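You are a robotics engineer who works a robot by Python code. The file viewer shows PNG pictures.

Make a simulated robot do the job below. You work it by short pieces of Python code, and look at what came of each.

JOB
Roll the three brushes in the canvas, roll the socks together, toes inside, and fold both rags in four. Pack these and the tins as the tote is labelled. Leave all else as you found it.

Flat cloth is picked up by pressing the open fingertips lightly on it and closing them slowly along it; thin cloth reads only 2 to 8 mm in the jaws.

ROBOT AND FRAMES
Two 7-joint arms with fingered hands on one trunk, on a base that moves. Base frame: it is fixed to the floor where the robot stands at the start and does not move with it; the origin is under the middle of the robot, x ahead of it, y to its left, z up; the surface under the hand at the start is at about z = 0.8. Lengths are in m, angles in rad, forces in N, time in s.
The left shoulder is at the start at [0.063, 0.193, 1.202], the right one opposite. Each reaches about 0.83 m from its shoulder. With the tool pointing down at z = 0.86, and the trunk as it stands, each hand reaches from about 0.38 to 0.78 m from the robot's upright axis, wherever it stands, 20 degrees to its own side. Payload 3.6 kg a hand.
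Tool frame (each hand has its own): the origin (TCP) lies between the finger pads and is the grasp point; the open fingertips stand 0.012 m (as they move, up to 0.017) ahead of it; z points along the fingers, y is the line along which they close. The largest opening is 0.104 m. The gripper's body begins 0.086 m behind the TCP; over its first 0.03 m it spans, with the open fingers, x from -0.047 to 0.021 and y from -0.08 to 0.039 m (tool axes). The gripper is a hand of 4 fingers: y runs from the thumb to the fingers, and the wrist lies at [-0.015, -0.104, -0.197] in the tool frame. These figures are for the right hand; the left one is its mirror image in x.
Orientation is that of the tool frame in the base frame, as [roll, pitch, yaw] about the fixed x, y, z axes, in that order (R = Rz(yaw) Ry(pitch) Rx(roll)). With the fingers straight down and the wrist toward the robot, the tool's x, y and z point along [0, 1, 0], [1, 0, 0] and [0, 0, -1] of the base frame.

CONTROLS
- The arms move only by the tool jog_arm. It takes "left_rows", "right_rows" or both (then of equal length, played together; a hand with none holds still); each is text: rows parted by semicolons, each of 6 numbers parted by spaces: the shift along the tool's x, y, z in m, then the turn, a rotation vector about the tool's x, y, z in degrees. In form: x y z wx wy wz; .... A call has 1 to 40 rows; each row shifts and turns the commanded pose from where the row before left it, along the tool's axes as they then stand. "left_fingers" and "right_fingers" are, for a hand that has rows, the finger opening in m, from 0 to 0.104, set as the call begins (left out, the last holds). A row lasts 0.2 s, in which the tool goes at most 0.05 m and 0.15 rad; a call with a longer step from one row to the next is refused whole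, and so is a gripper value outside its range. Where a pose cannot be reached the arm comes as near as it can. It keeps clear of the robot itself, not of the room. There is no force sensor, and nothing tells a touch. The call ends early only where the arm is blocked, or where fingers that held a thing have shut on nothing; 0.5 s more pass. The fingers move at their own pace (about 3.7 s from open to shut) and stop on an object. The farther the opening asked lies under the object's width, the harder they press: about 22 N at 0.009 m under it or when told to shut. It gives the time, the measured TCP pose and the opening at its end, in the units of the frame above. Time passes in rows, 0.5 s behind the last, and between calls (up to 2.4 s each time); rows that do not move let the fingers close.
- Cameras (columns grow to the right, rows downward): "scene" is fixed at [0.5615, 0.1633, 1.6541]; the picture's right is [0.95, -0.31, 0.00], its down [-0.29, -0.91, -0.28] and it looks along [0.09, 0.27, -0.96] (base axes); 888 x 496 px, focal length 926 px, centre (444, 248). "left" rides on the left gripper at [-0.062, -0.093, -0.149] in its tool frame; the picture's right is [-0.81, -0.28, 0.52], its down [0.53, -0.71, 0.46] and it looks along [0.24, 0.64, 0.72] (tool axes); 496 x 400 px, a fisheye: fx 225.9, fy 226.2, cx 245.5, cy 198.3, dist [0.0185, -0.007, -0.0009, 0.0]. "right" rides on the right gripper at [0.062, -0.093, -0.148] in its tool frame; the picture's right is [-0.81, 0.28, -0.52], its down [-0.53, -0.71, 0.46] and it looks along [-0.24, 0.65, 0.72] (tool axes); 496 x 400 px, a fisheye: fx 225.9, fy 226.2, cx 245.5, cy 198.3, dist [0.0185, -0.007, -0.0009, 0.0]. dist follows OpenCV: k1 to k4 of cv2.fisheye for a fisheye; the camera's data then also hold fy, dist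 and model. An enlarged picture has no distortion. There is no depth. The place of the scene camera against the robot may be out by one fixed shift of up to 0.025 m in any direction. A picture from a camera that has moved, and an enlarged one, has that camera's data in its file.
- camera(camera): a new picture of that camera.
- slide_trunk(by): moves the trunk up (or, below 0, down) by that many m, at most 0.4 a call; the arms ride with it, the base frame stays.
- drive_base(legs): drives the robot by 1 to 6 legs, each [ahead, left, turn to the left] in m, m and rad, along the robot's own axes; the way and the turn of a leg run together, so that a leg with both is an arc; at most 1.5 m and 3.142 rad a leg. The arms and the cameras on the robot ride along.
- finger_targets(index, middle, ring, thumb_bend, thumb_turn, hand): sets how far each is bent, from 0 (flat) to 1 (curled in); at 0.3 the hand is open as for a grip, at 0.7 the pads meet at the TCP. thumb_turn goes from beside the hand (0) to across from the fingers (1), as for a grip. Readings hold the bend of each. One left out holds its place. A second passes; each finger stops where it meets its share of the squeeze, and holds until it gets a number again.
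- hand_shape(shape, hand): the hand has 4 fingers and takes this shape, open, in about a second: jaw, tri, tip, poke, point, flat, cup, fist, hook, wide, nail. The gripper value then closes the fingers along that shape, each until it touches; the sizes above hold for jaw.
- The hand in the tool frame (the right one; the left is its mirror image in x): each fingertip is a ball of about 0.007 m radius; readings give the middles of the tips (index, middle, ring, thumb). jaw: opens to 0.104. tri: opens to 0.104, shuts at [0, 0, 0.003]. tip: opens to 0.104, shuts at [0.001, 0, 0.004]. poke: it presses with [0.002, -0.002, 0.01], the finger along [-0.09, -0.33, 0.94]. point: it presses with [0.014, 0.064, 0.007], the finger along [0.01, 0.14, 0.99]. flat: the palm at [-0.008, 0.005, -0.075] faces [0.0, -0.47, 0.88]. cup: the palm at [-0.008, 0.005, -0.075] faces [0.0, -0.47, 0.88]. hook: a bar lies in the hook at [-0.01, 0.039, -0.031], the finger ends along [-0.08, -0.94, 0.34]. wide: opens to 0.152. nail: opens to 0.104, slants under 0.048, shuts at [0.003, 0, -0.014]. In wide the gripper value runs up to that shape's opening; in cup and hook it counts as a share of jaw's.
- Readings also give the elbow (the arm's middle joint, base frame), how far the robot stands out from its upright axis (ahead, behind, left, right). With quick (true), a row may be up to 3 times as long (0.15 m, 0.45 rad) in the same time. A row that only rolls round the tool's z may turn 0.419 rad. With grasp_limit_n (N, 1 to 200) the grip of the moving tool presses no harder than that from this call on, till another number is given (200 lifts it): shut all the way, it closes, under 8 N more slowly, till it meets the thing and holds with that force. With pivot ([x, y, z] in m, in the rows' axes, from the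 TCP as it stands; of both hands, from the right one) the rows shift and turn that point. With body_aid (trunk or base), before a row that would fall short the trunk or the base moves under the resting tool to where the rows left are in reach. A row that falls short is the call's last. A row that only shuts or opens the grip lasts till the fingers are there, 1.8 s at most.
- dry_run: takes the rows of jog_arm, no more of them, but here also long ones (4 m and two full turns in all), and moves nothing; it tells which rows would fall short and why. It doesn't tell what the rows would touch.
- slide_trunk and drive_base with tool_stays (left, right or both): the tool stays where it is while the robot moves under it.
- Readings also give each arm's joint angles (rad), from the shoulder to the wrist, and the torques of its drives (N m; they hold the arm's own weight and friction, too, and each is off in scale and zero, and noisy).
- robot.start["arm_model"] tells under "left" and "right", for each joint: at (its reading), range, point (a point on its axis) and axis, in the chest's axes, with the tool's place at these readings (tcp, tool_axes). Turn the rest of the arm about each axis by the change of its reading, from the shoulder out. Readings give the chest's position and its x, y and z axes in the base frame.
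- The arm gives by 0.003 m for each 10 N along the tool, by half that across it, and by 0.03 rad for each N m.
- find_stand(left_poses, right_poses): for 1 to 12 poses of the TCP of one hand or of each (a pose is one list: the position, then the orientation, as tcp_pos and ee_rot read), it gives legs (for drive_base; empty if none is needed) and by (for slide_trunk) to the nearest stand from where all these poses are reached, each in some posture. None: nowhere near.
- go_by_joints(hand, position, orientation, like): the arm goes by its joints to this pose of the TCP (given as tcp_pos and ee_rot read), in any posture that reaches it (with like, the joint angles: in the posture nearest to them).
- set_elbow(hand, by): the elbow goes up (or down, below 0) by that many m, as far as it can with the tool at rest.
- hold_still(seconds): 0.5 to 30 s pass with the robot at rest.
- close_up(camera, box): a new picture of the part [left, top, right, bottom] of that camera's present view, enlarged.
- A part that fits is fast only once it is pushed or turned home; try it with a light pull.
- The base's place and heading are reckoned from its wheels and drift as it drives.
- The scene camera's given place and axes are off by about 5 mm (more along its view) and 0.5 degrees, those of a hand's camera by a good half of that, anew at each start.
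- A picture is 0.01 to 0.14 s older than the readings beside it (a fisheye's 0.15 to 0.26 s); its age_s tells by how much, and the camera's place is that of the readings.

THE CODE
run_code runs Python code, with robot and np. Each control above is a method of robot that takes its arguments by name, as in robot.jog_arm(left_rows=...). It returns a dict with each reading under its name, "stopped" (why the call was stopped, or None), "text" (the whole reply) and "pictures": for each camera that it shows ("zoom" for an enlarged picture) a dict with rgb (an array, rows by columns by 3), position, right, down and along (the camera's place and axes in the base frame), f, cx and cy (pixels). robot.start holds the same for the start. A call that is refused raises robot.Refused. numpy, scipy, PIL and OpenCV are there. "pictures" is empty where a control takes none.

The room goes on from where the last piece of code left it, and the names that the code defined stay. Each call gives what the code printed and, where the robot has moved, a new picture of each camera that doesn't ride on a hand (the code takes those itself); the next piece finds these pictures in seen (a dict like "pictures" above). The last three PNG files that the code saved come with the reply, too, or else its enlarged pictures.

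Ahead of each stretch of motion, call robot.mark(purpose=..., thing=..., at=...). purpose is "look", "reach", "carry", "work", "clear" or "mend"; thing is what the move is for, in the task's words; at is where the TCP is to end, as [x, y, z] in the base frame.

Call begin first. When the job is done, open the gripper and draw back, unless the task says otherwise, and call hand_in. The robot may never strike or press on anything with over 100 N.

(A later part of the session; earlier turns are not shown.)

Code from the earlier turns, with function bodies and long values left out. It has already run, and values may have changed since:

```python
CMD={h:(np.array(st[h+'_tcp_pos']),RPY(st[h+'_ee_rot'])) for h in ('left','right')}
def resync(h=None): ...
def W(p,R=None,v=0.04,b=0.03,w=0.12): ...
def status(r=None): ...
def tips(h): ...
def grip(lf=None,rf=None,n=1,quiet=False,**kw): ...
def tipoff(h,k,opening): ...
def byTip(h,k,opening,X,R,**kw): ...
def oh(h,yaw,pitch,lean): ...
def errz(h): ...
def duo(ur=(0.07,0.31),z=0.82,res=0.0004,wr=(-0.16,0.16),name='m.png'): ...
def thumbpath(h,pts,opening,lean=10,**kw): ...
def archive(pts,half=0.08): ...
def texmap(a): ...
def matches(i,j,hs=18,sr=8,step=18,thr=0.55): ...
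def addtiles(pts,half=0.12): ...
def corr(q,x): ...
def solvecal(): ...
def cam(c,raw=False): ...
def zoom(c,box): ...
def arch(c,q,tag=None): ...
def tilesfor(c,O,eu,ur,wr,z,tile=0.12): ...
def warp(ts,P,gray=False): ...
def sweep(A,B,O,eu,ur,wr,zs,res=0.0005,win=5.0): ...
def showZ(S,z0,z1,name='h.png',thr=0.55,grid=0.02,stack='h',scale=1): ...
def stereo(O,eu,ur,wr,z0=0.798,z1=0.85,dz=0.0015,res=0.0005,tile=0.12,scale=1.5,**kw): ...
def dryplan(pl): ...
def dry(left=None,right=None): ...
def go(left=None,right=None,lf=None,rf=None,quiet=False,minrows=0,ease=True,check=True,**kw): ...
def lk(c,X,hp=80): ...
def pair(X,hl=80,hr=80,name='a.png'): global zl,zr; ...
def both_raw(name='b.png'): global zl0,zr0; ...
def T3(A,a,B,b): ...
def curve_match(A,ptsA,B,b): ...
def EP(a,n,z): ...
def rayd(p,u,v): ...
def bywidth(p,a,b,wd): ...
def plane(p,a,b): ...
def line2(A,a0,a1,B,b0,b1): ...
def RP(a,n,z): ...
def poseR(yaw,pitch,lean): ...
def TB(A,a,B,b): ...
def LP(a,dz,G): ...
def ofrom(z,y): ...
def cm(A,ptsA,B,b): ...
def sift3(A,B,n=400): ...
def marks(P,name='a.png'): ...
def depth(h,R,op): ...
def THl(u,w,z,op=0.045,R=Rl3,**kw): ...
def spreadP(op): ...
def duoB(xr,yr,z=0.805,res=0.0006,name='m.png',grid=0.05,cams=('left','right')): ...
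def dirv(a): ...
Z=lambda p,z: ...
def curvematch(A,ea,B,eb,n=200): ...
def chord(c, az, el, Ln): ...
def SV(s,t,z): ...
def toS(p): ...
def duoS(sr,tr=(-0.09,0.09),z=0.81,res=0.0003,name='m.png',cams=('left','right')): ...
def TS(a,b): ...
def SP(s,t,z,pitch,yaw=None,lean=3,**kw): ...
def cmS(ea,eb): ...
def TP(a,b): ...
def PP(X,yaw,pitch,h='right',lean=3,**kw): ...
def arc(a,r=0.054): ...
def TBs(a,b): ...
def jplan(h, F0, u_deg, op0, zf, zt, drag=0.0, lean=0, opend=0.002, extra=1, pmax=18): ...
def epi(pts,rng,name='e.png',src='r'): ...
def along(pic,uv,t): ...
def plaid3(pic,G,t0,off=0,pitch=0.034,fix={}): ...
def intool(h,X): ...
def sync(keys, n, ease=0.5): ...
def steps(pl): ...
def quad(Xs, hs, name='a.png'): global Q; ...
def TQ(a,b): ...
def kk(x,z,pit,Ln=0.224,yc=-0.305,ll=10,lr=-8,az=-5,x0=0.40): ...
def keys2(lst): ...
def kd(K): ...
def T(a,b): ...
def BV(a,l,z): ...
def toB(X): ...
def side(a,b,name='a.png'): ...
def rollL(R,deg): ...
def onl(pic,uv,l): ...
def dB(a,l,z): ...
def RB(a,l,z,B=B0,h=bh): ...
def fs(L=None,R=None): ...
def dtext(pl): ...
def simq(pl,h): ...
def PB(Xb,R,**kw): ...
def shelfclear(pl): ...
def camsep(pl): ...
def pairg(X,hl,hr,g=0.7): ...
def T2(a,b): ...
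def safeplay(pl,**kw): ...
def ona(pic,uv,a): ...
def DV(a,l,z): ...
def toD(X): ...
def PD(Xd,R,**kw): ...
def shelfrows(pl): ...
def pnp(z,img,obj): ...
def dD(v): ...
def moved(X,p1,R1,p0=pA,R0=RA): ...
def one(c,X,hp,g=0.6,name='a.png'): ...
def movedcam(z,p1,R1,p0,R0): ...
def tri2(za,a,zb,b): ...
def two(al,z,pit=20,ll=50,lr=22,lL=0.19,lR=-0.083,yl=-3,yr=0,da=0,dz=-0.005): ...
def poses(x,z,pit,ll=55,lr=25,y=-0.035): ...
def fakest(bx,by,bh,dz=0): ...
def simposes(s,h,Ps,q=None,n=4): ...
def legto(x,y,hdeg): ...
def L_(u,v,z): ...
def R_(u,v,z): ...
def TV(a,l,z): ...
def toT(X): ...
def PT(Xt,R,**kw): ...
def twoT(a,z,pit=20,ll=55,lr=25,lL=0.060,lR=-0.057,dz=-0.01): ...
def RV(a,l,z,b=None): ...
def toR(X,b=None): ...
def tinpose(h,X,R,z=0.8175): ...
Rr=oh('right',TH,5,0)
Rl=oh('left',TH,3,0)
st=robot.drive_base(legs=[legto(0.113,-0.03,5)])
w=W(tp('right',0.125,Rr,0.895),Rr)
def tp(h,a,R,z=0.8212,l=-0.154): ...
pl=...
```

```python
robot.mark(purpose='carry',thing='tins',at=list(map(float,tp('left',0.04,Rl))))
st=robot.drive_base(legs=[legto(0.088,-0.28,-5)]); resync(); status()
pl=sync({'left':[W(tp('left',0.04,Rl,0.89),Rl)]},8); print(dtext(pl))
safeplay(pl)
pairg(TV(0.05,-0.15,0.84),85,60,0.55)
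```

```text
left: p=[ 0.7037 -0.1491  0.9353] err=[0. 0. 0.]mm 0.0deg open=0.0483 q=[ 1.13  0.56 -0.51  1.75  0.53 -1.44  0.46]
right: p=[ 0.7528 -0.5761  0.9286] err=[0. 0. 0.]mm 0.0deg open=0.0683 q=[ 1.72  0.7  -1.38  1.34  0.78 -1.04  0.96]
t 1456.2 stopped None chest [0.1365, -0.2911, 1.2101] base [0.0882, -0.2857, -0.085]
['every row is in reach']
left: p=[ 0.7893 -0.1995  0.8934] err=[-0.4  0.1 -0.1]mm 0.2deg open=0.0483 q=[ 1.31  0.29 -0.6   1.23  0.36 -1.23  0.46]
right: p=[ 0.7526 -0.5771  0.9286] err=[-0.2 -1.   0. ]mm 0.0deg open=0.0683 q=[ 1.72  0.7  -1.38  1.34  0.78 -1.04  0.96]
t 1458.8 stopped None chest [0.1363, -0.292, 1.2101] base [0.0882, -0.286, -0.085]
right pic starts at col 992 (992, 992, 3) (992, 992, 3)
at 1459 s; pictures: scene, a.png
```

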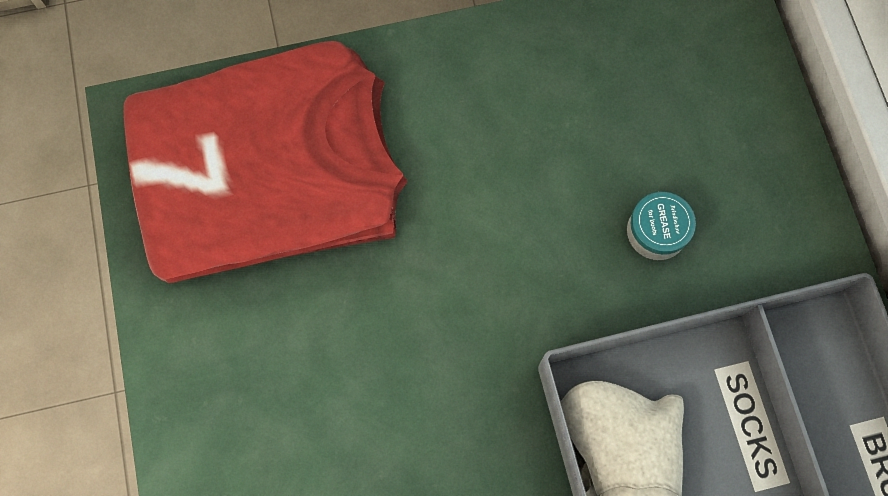

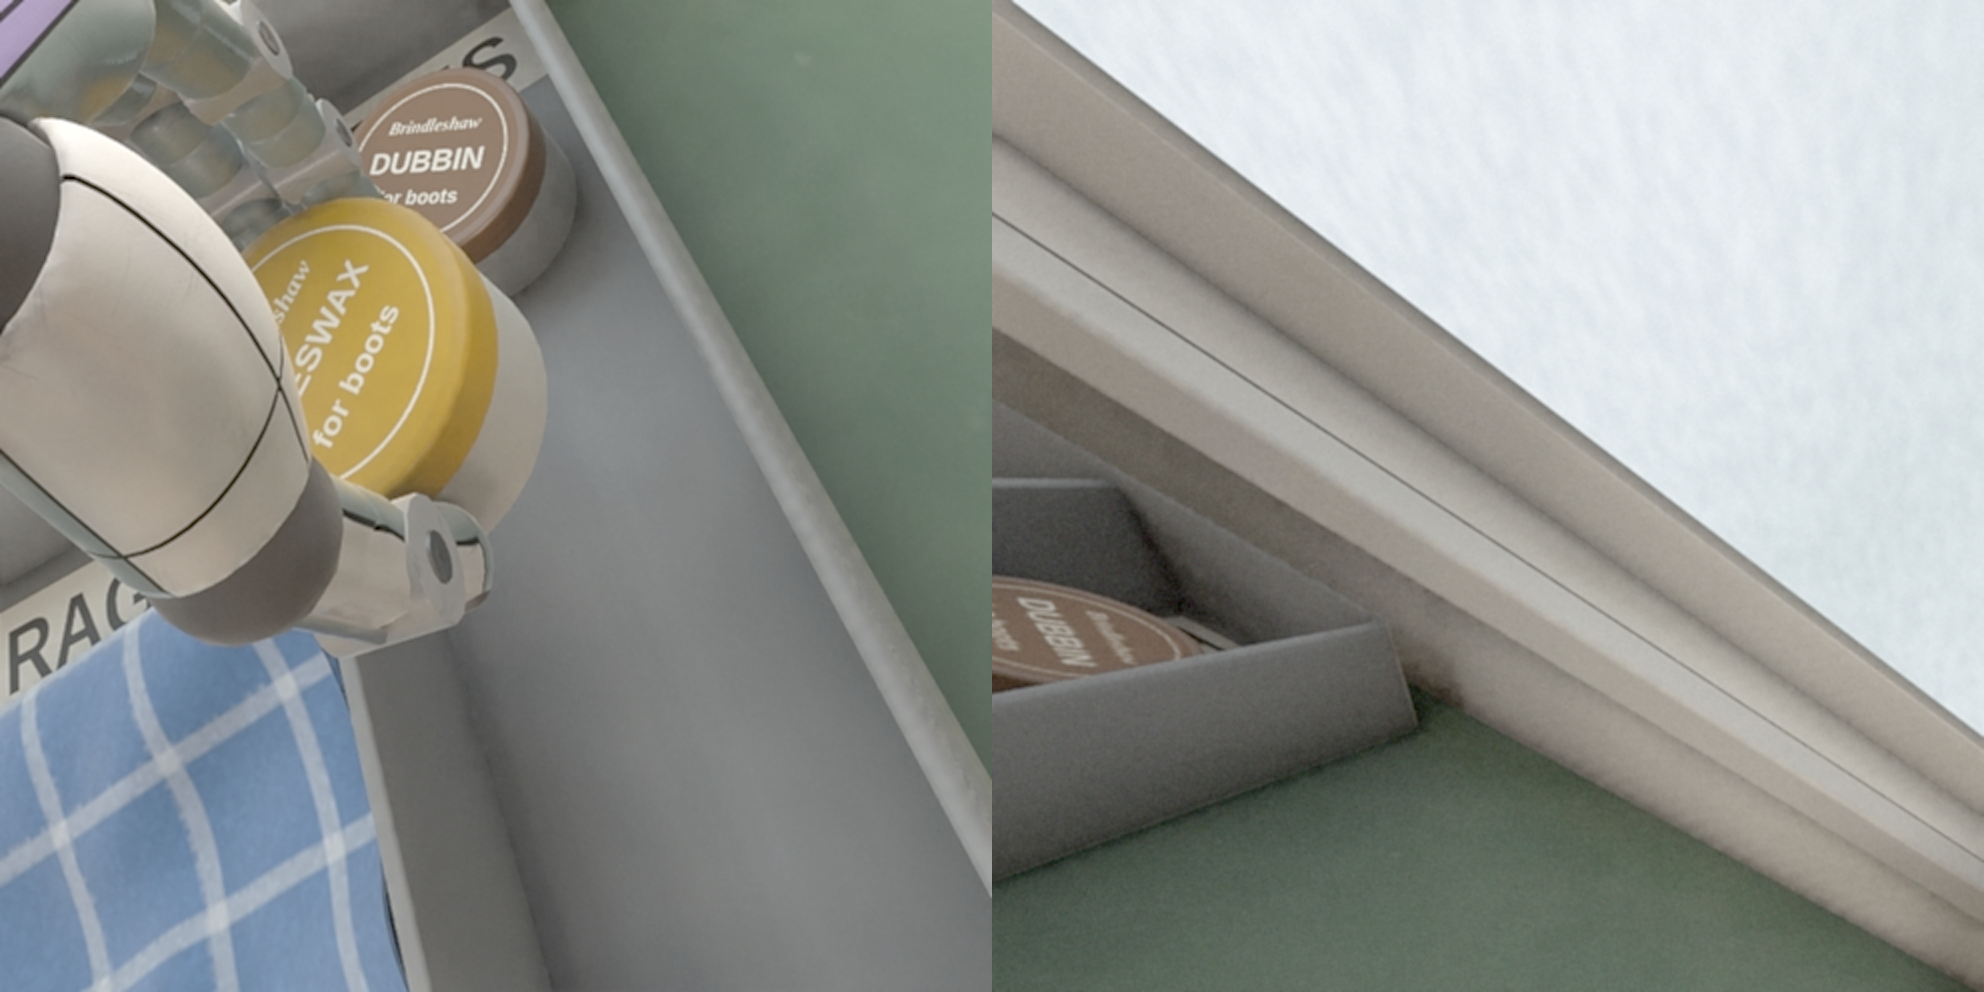

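```python
dv=[toT(L_(350,670,0.851)),toT(L_(416,985,0.851))]; rw=[toT(L_(518,10,0.852)),toT(L_(740,430,0.852)),toT(L_(985,880,0.852))]; du=toT(L_(428,160,0.838))
print(dv,rw,du)
lc=(np.mean([d[1] for d in dv])+np.mean([r[1] for r in rw]))/2; ac=du[0]-0.081
print(lc,ac)
if abs(lc+0.154)<0.012 and abs(ac-0.04)<0.012:
    pl=sync({'left':[W(tp('left',ac,Rl,0.868,lc-0.002),Rl),W(tp('left',ac,Rl,0.8217,lc-0.002),Rl)]},9,0.6)
    if safeplay(pl):
        robot.mark(purpose='clear',thing='tins',at=list(map(float,tp('left',-0.03,Rl,0.93))))
        grip(lf=0.067,quiet=True)
        pl=sync({'left':[W(tp('left',ac,Rl,0.87,lc-0.002),Rl),W(tp('left',-0.03,Rl,0.925,-0.15),Rl)]},8,0.4)
        safeplay(pl)
zl=one('left',TV(0.03,-0.12,0.83),85,0.55)
```

```text
[array([ 0.0116, -0.116 ,  0.851 ]), array([-0.0369, -0.1146,  0.851 ])] [array([ 0.135 , -0.2044,  0.852 ]), array([ 0.0172, -0.2014,  0.852 ]), array([-0.0501, -0.2004,  0.852 ])] [ 0.1221 -0.1648  0.838 ]
-0.15868333333333332 0.0411
left: p=[ 0.7903 -0.206   0.8253] err=[-0.   0.3  0.1]mm 0.2deg open=0.0483 q=[ 1.25  0.24 -0.62  1.07  0.3  -1.05  0.46]
right: p=[ 0.7526 -0.5771  0.9286] err=[-0.2 -1.   0. ]mm 0.0deg open=0.0683 q=[ 1.72  0.7  -1.38  1.34  0.78 -1.04  0.96]
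t 1460.9 stopped None chest [0.1363, -0.292, 1.2101] base [0.0882, -0.286, -0.085]
left: p=[ 0.7195 -0.1895  0.9287] err=[-0.7  0.7  0.2]mm 0.1deg open=0.0668 q=[ 1.18  0.42 -0.57  1.66  0.38 -1.47  0.56]
right: p=[ 0.7526 -0.5772  0.9286] err=[-0.2 -1.1  0. ]mm 0.0deg open=0.0683 q=[ 1.72  0.7  -1.38  1.34  0.78 -1.04  0.96]
t 1464.1 stopped None chest [0.1363, -0.2921, 1.2099] base [0.0882, -0.286, -0.085]
at 1464 s; pictures: scene, a.png
```

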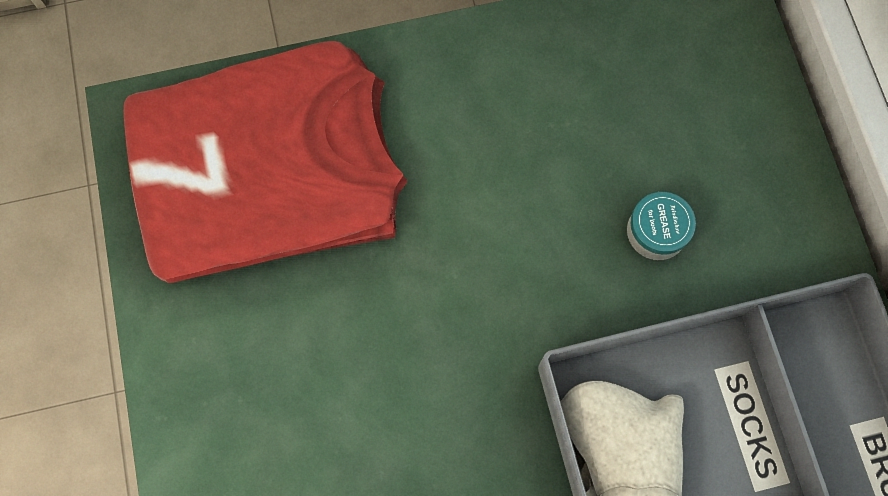

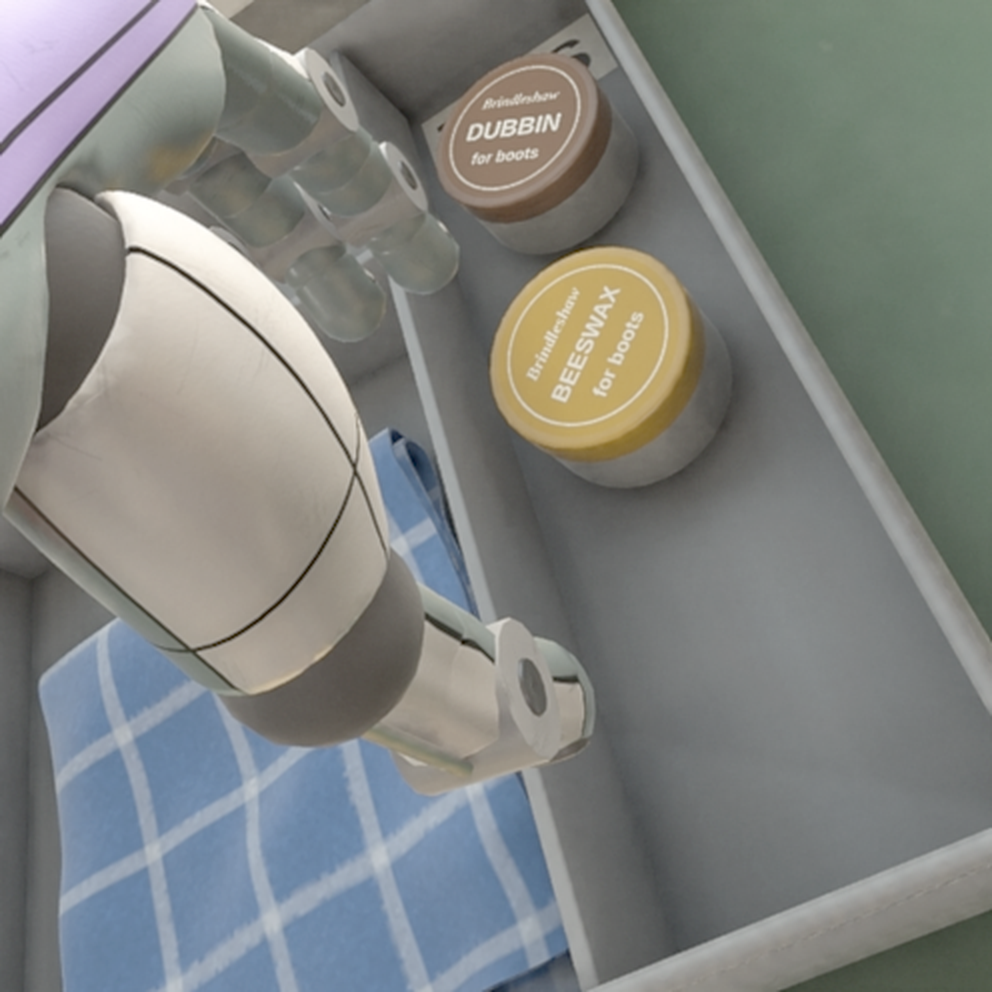

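```python
robot.mark(purpose='reach',thing='red rag',at=[0.50,-0.41,0.815])
st=robot.drive_base(legs=[legto(-0.05,-0.345,-3)]); resync(); status()
L=[W([0.505,-0.275,0.89],oh('left',-16,5,8))]
R=[W([0.50,-0.43,0.89],oh('right',12,5,8))]
pl=sync({'left':L,'right':R},11); print(dtext(pl),camsep(pl))
safeplay(pl,lf=0.05,rf=0.05)
pairg(np.array([0.44,-0.355,0.81]),100,100,0.7)
```

```text
left: p=[ 0.5725 -0.229   0.9289] err=[0. 0. 0.]mm 0.0deg open=0.0668 q=[ 1.18  0.42 -0.57  1.66  0.38 -1.48  0.56]
right: p=[ 0.6182 -0.6151  0.9289] err=[0. 0. 0.]mm 0.0deg open=0.0683 q=[ 1.72  0.7  -1.38  1.34  0.78 -1.04  0.96]
t 1465.8 stopped None chest [-0.0074, -0.3508, 1.21] base [-0.0533, -0.3482, -0.05]
['every row is in reach'] 0.12743696122129639
left: p=[ 0.5052 -0.2749  0.8898] err=[ 0.2  0.1 -0.2]mm 0.3deg open=0.0493 q=[ 0.96  0.48 -0.54  1.87  0.52 -1.31  0.48]
right: p=[ 0.4995 -0.4298  0.8897] err=[-0.5  0.2 -0.3]mm 0.1deg open=0.05 q=[ 1.58  0.7  -1.42  1.83  0.67 -0.98  1.08]
t 1468.4 stopped None chest [-0.0073, -0.3509, 1.2099] base [-0.0537, -0.3484, -0.05]
right pic starts at col 992 (992, 992, 3) (992, 992, 3)
at 1468 s; pictures: scene, a.png
```

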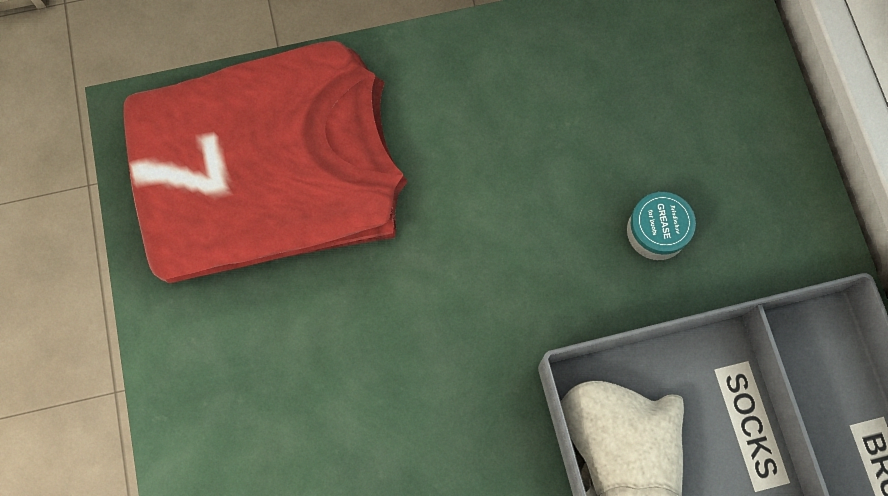

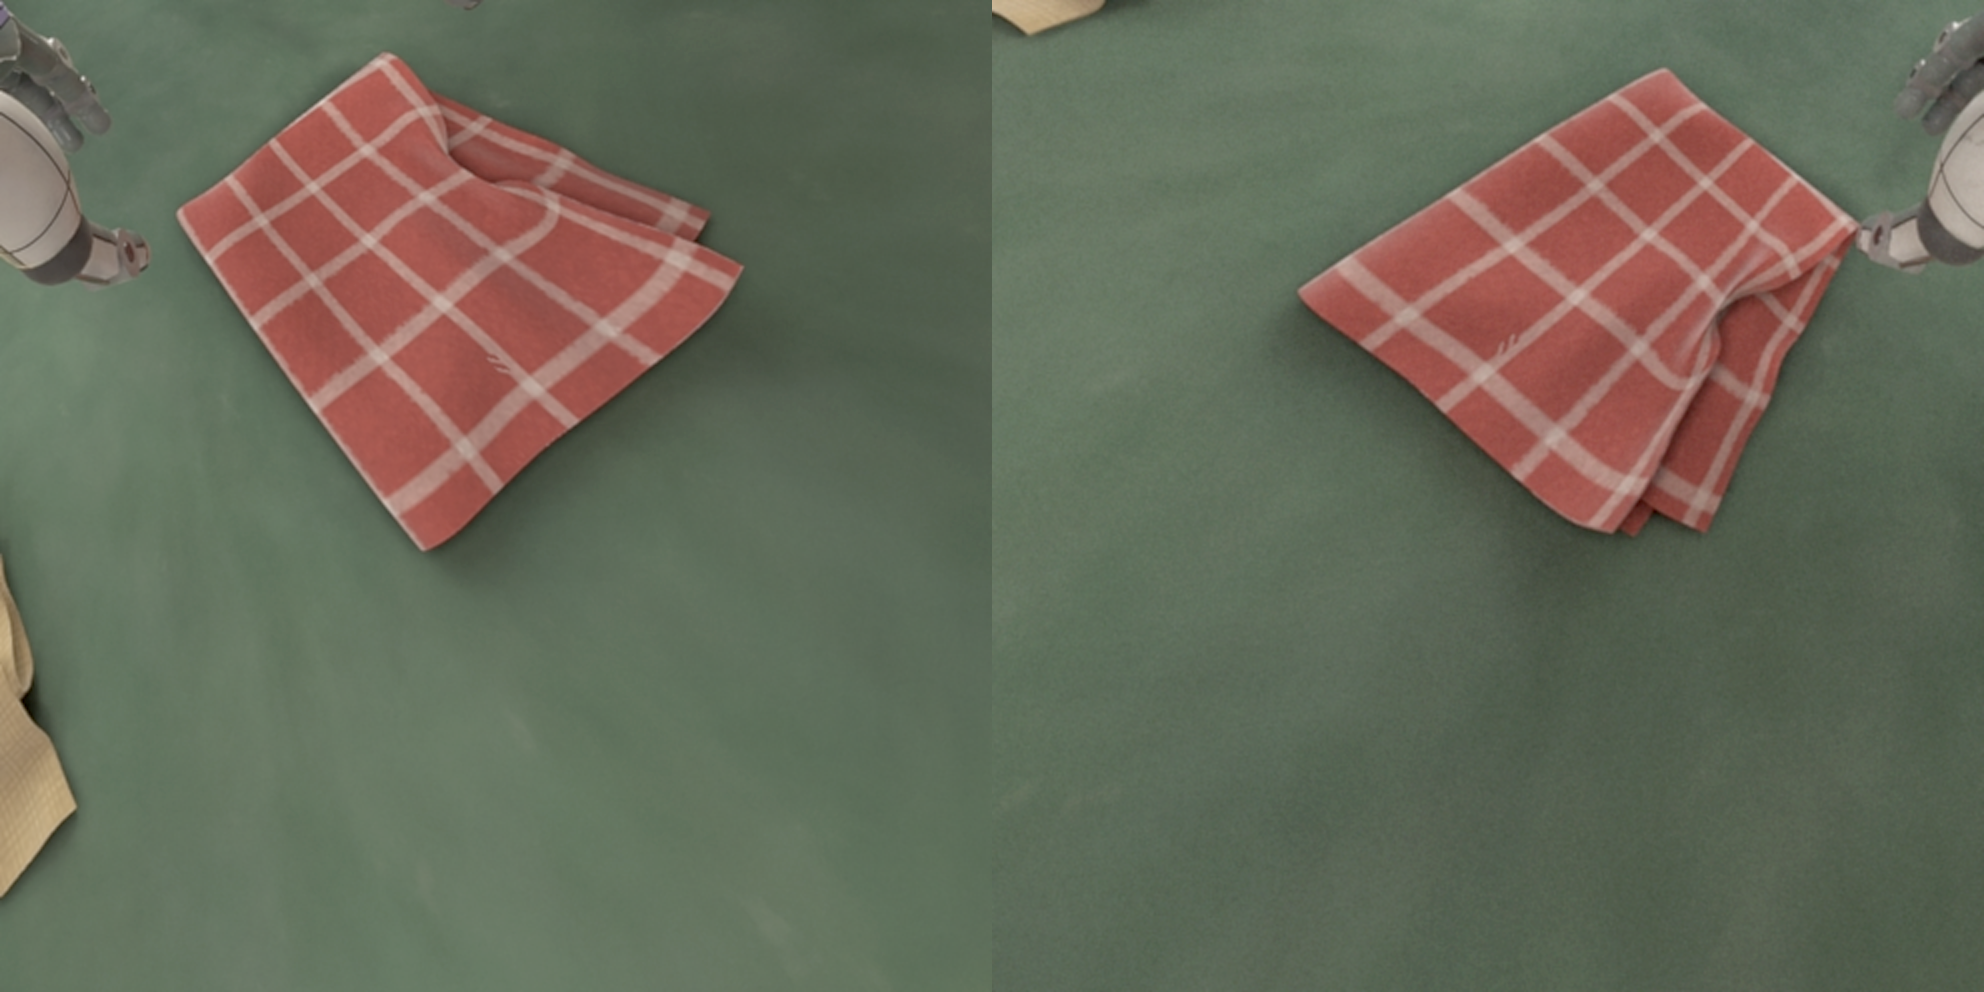

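```python
for nm,a,b in (('C',(178,212),(1665,68)),('farR',(388,53),(1857,228)),('nearL',(422,550),(1298,292)),('L1c',(743,268),(1612,532)),('L2c',(711,212),(1705,532)),('x',(265,222),(1657,133)),('x2',(315,187),(1707,182)),('x3',(368,150),(1753,222)),('x4',(423,110),(1795,250))):
    X,e=TBs(a,b); print(nm,np.round(X,4),np.round(e[0],4))
pairg(np.array([0.49,-0.35,0.81]),62,62,0.7)
```

```text
C [ 0.508  -0.2939  0.8195] 0.0003
farR [ 0.4941 -0.4354  0.8312] 0.0
nearL [ 0.3632 -0.2836  0.8065] 0.0007
L1c [ 0.3644 -0.4205  0.8268] 0.0002
L2c [ 0.3755 -0.4499  0.8041] 0.0
x [ 0.4727 -0.3239  0.8238] 0.0013
x2 [ 0.4732 -0.3574  0.8127] 0.0006
x3 [ 0.4697 -0.3898  0.8153] 0.0009
x4 [ 0.4632 -0.4153  0.8317] 0.0024
right pic starts at col 992 (992, 992, 3) (992, 992, 3)
at 1468 s; pictures: a.png
```

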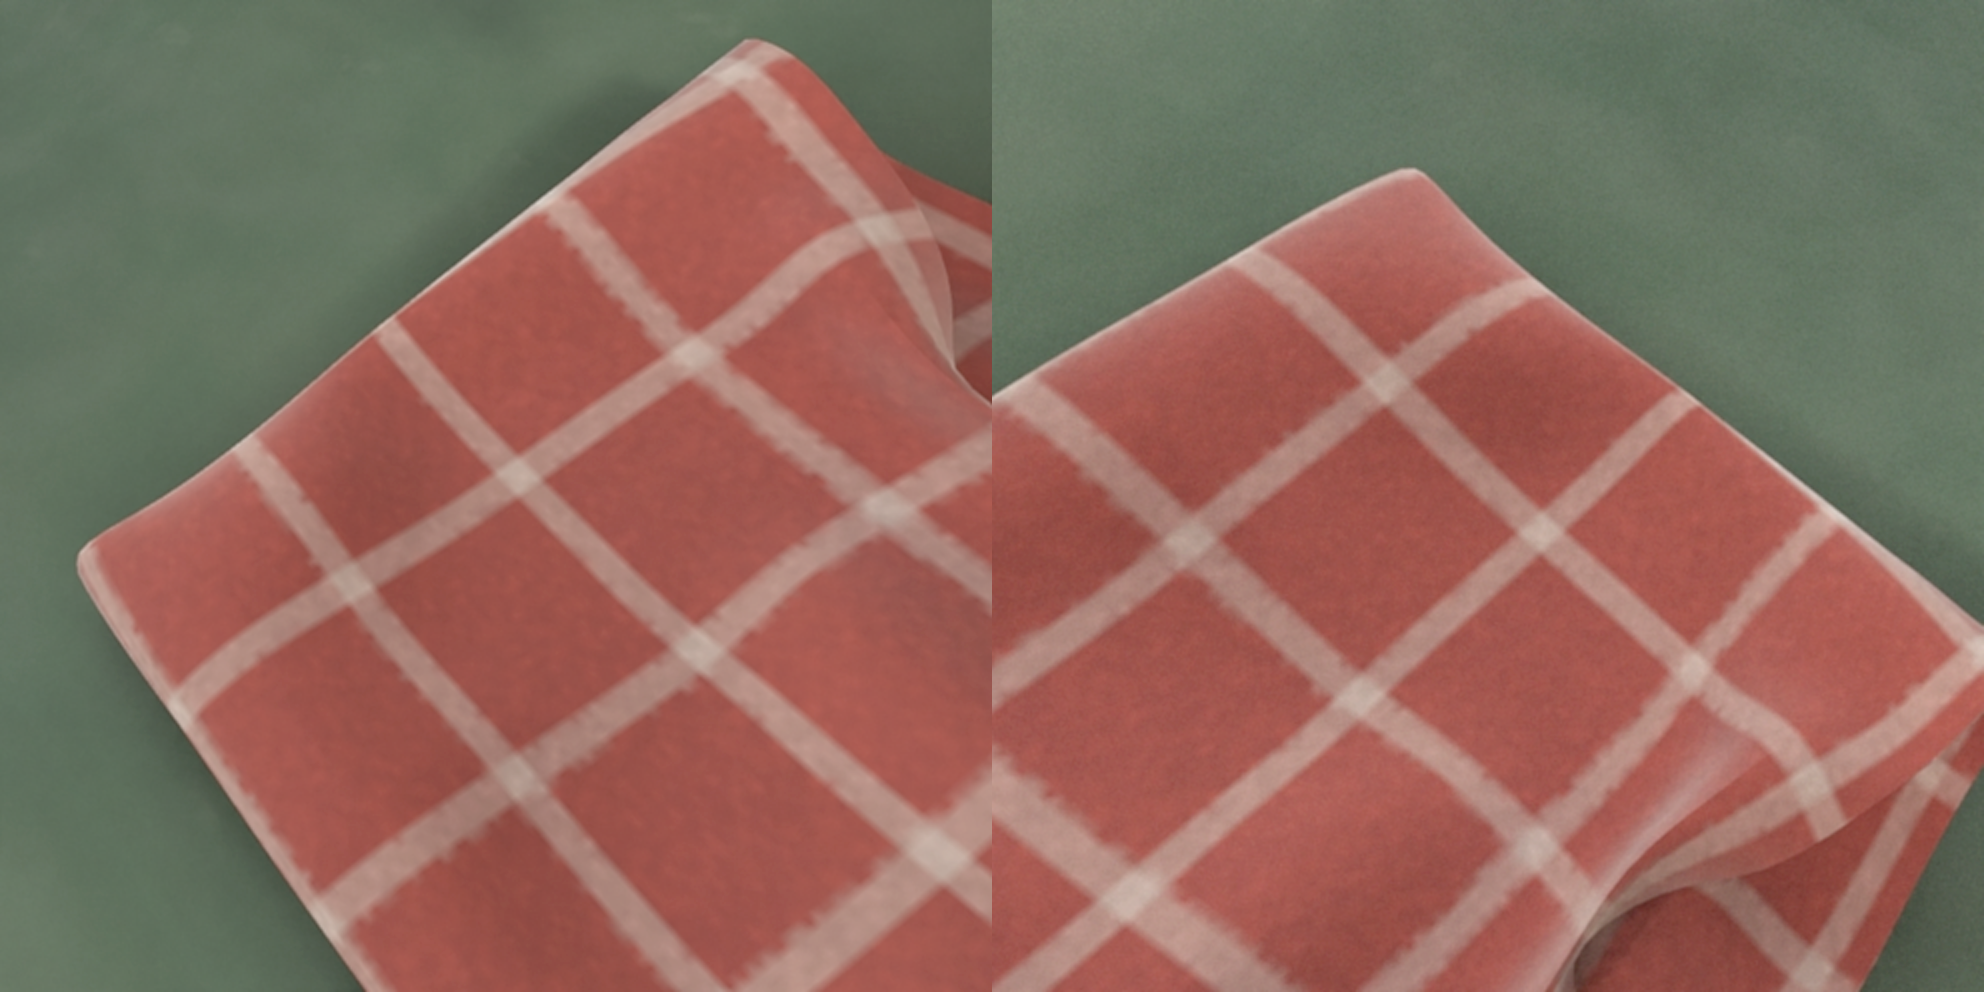

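```python
def tipsat(h,w,op): return np.array([w['p']+w['R']@tipoff(h,k,op) for k in range(4)])
op=0.046
G={}
for h,X,yaw in (('left',[0.467,-0.310,0.8160],-4.5-8),('right',[0.459,-0.407,0.8160],-4.5+8)):
    for pit in (0,-2,-4):
        w=byTip(h,3,op,X,oh(h,yaw,pit,19)); print(h,pit,np.round(tipsat(h,w,op),4).tolist())
```

```text
Traceback (most recent call last):
  File "code638", line 6, in <module>
    w=byTip(h,3,op,X,oh(h,yaw,pit,19)); print(h,pit,np.round(tipsat(h,w,op),4).tolist())
  File "code28", line 5, in byTip
    def byTip(h,k,opening,X,R,**kw): return W(np.array(X)-R@tipoff(h,k,opening),R,**kw)
                                                            ~~~~~~^^^^^^^^^^^^^
  File "code28", line 4, in tipoff
    return {'index':np.array([0.006*s,y,0.004]),'middle':np.array([-0.011*s,y,0.004]),'ring':np.array([-0.028*s,y,0.0]),'thumb':np.array([0,-y,0.003])}[k]
           ~~~~~~~~~~~~~~~~~~~~~~~~~~~~~~~~~~~~~~~~~~~~~~~~~~~~~~~~~~~~~~~~~~~~~~~~~~~~~~~~~~~~~~~~~~~~~~~~~~~~~~~~~~~~~~~~~~~~~~~~~~~~~~~~~~~~~~~~~~~~^^^
KeyError: 3
at 1468 s; pictures: none, as the robot has not moved
```

```python
FN=('index','middle','ring','thumb')
def tipsat(h,w,op): return np.array([w['p']+w['R']@tipoff(h,k,op) for k in FN])
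for h,X,yaw in (('left',[0.467,-0.310,0.8160],-4.5-8),('right',[0.459,-0.407,0.8160],-4.5+8)):
    for pit in (0,-2,-4):
        w=byTip(h,'thumb',op,X,oh(h,yaw,pit,19)); print(h,pit,np.round(tipsat(h,w,op),4).tolist())
wl=byTip('left','thumb',op,[0.467,-0.310,0.816],oh('left',-12.5,-1,19)); wr=byTip('right','thumb',op,[0.459,-0.407,0.816],oh('right',3.5,-1,19))
up=np.array([0,0,0.028])
pl=sync({'left':[W(wl['p']+up,wl['R']),wl],'right':[W(wr['p']+up,wr['R']),wr]},10,0.6)
print(dtext(pl),camsep(pl)); steps(pl)
```

```text
left 0 [[0.5253, -0.3291, 0.817], [0.5287, -0.3134, 0.8115], [0.5325, -0.2964, 0.8097], [0.467, -0.31, 0.816]]
left -2 [[0.5253, -0.3291, 0.8149], [0.5285, -0.3133, 0.8093], [0.5322, -0.2963, 0.8076], [0.467, -0.31, 0.816]]
left -4 [[0.5252, -0.329, 0.8128], [0.5283, -0.3133, 0.8072], [0.5319, -0.2963, 0.8055], [0.467, -0.31, 0.816]]
right 0 [[0.5195, -0.3973, 0.817], [0.5205, -0.4133, 0.8115], [0.5216, -0.4307, 0.8097], [0.459, -0.407, 0.816]]
right -2 [[0.5195, -0.3973, 0.8149], [0.5203, -0.4133, 0.8093], [0.5213, -0.4307, 0.8076], [0.459, -0.407, 0.816]]
right -4 [[0.5194, -0.3973, 0.8128], [0.52, -0.4134, 0.8072], [0.521, -0.4307, 0.8055], [0.459, -0.407, 0.816]]
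['every row is in reach'] 0.0921940436331146
left max step 0.0149 max rot 0.06
right max step 0.0121 max rot 0.069
dist [0.145 0.129 0.112 0.097 0.091 0.091 0.091 0.091 0.091 0.091]
at 1468 s; pictures: scene
```

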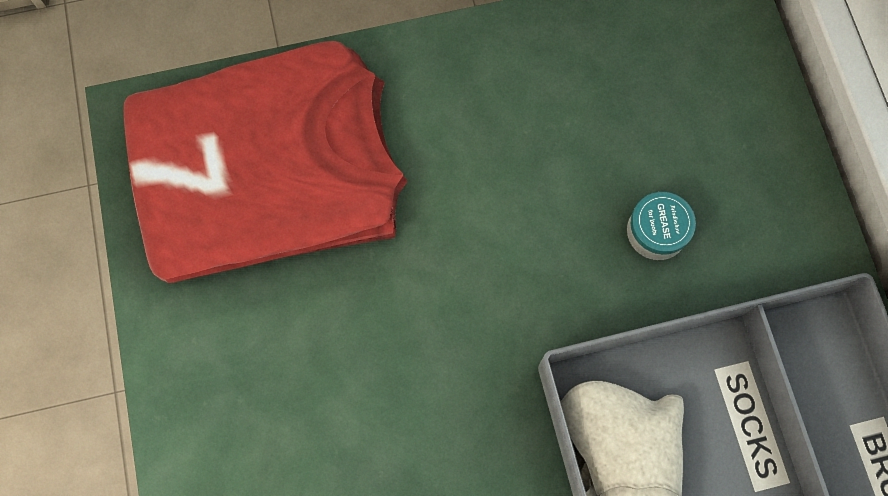

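```python
robot.mark(purpose='reach',thing='red rag',at=list(map(float,wr['p'])))
safeplay(pl,lf=op,rf=op)
print(np.round(tips('left'),4)); print(np.round(tips('right'),4))
pairg(np.array([0.49,-0.36,0.81]),75,75,0.7)
```

```text
left: p=[ 0.4974 -0.3161  0.819 ] err=[ 0.4 -0.4  0.7]mm 0.4deg open=0.0466 q=[ 0.88  0.37 -0.54  1.67  0.56 -1.15  0.51]
right: p=[ 0.4896 -0.4062  0.8187] err=[ 0.1 -0.1  0.4]mm 0.0deg open=0.0458 q=[ 1.4   0.63 -1.38  1.68  0.63 -0.86  1.23]
t 1470.9 stopped None chest [-0.0076, -0.3509, 1.21] base [-0.0537, -0.3484, -0.05]
[[ 0.5249 -0.3296  0.8164]
 [ 0.5291 -0.3132  0.8106]
 [ 0.5334 -0.2974  0.8102]
 [ 0.467  -0.3105  0.8158]]
[[ 0.5181 -0.3975  0.8166]
 [ 0.5198 -0.4131  0.8113]
 [ 0.5207 -0.4307  0.8097]
 [ 0.4585 -0.4074  0.8165]]
right pic starts at col 992 (992, 992, 3) (992, 992, 3)
at 1471 s; pictures: scene, a.png
```

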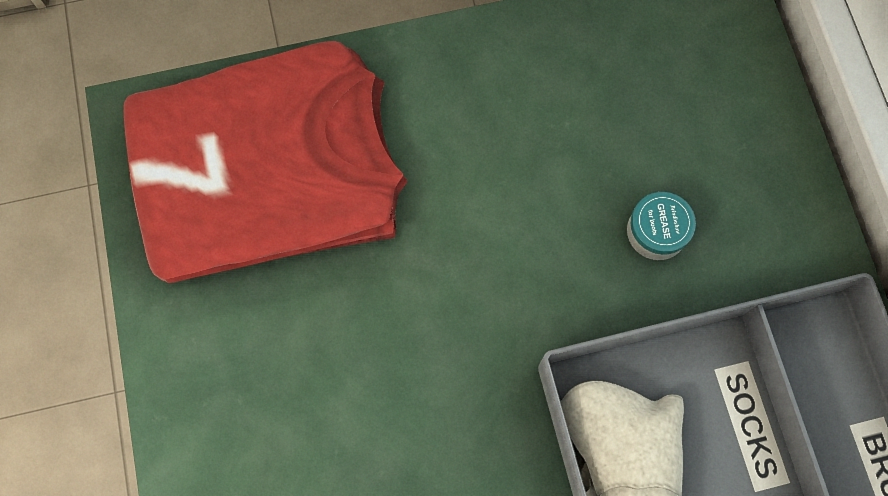

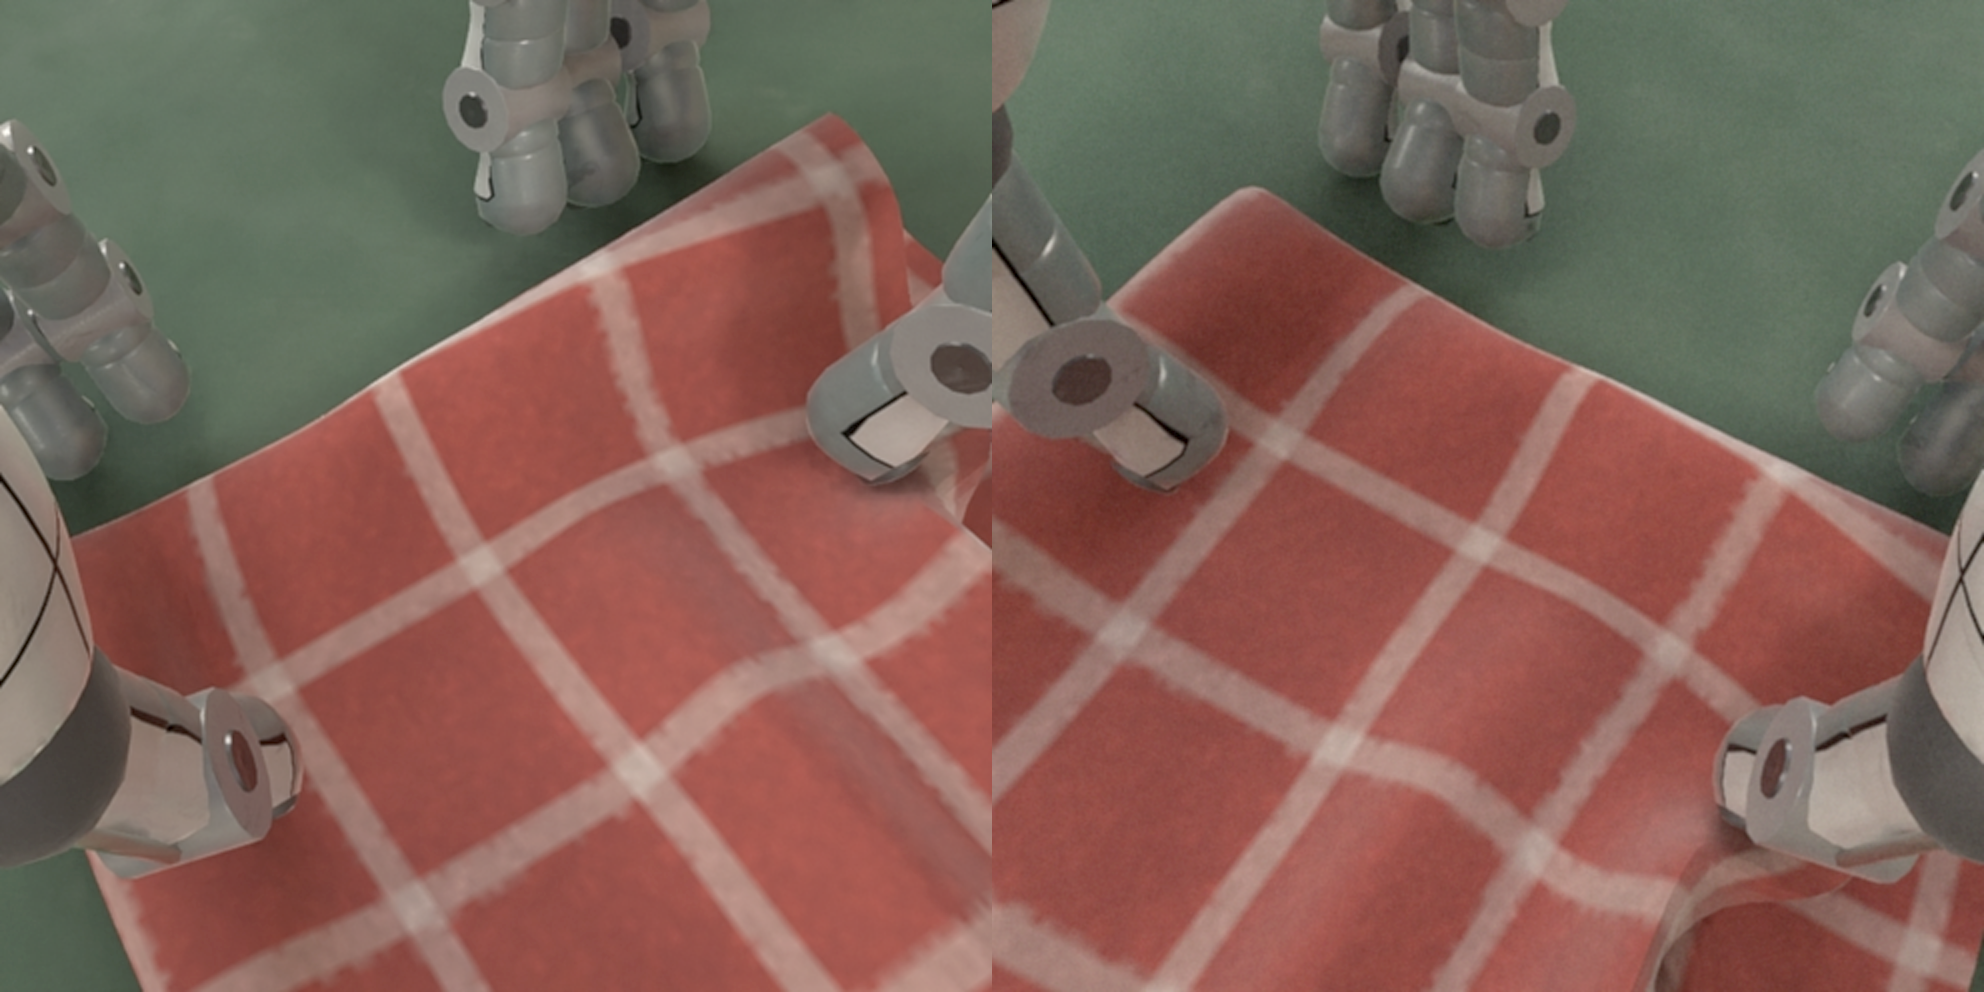

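```python
ks={h:[W(CMD[h][0]-0.019*CMD[h][1][:,1]+[0,0,-0.0012],CMD[h][1])] for h in ('left','right')}
pl=sync(ks,8,0.0)
for h in pl: pl[h]+=[pl[h][-1]]*3
safeplay(pl,lf=0.0,rf=0.0,grasp_limit_n=15)
print(np.round(tips('left'),4)); print(np.round(tips('right'),4))
pairg(np.array([0.47,-0.36,0.81]),75,75,0.7)
```

```text
left: p=[ 0.4783 -0.3128  0.8191] err=[-0.2 -1.3  1.7]mm 0.1deg open=0.0 q=[ 0.83  0.4  -0.53  1.75  0.55 -1.18  0.53]
right: p=[ 0.4702 -0.407   0.8191] err=[-0.4  0.3  1.7]mm 0.2deg open=0.0 q=[ 1.39  0.66 -1.4   1.77  0.59 -0.88  1.29]
t 1473.6 stopped None chest [-0.0076, -0.3509, 1.21] base [-0.0537, -0.3484, -0.05]
[[ 0.4821 -0.3197  0.8168]
 [ 0.4845 -0.3051  0.8107]
 [ 0.4851 -0.2873  0.8101]
 [ 0.4681 -0.3122  0.816 ]]
[[ 0.4744 -0.4014  0.817 ]
 [ 0.4753 -0.4146  0.8095]
 [ 0.4718 -0.432   0.8103]
 [ 0.4601 -0.4078  0.8151]]
right pic starts at col 992 (992, 992, 3) (992, 992, 3)
at 1474 s; pictures: scene, a.png
```

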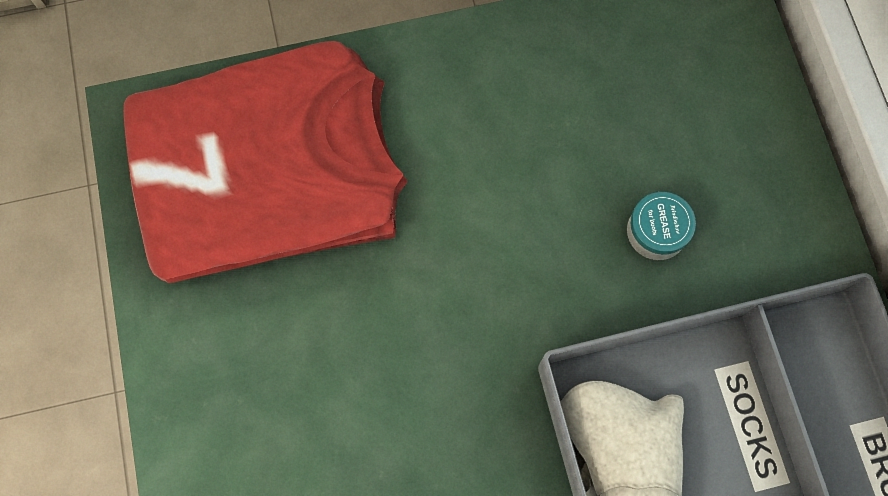

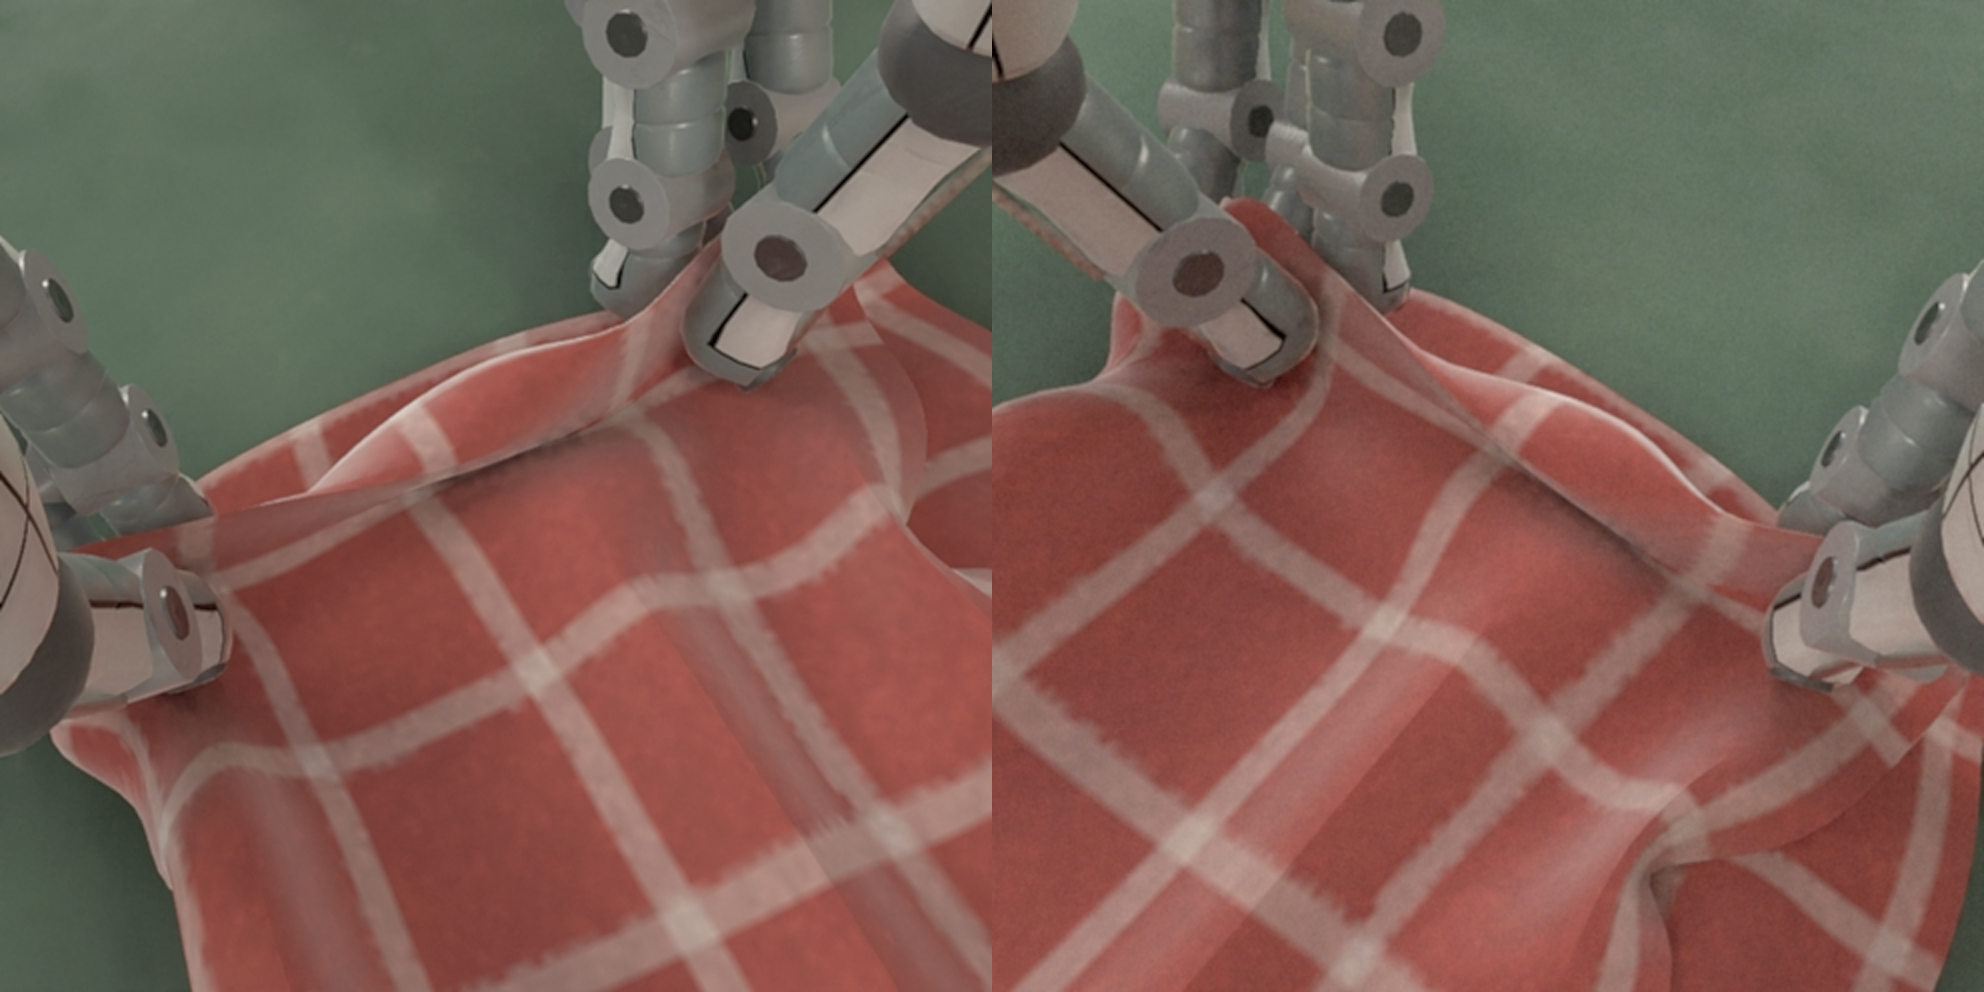

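```python
robot.mark(purpose='carry',thing='red rag',at=list(map(float,TV(0.04,-0.045,0.84))))
ks={h:[W(CMD[h][0]+[-0.004,0,0.032],CMD[h][1])] for h in ('left','right')}
safeplay(sync(ks,6,0.5))
pairg(np.array([0.465,-0.36,0.825]),80,80,0.7)
```

```text
left: p=[ 0.4739 -0.3113  0.8485] err=[-0.6  0.2 -0.9]mm 0.3deg open=0.0 q=[ 0.86  0.41 -0.51  1.83  0.57 -1.27  0.57]
right: p=[ 0.4662 -0.407   0.8492] err=[-0.4  0.3 -0.2]mm 0.1deg open=0.0 q=[ 1.42  0.69 -1.37  1.84  0.64 -0.96  1.29]
t 1475.3 stopped None chest [-0.0073, -0.3509, 1.2099] base [-0.0537, -0.3484, -0.05]
right pic starts at col 992 (992, 992, 3) (992, 992, 3)
at 1475 s; pictures: scene, a.png
```

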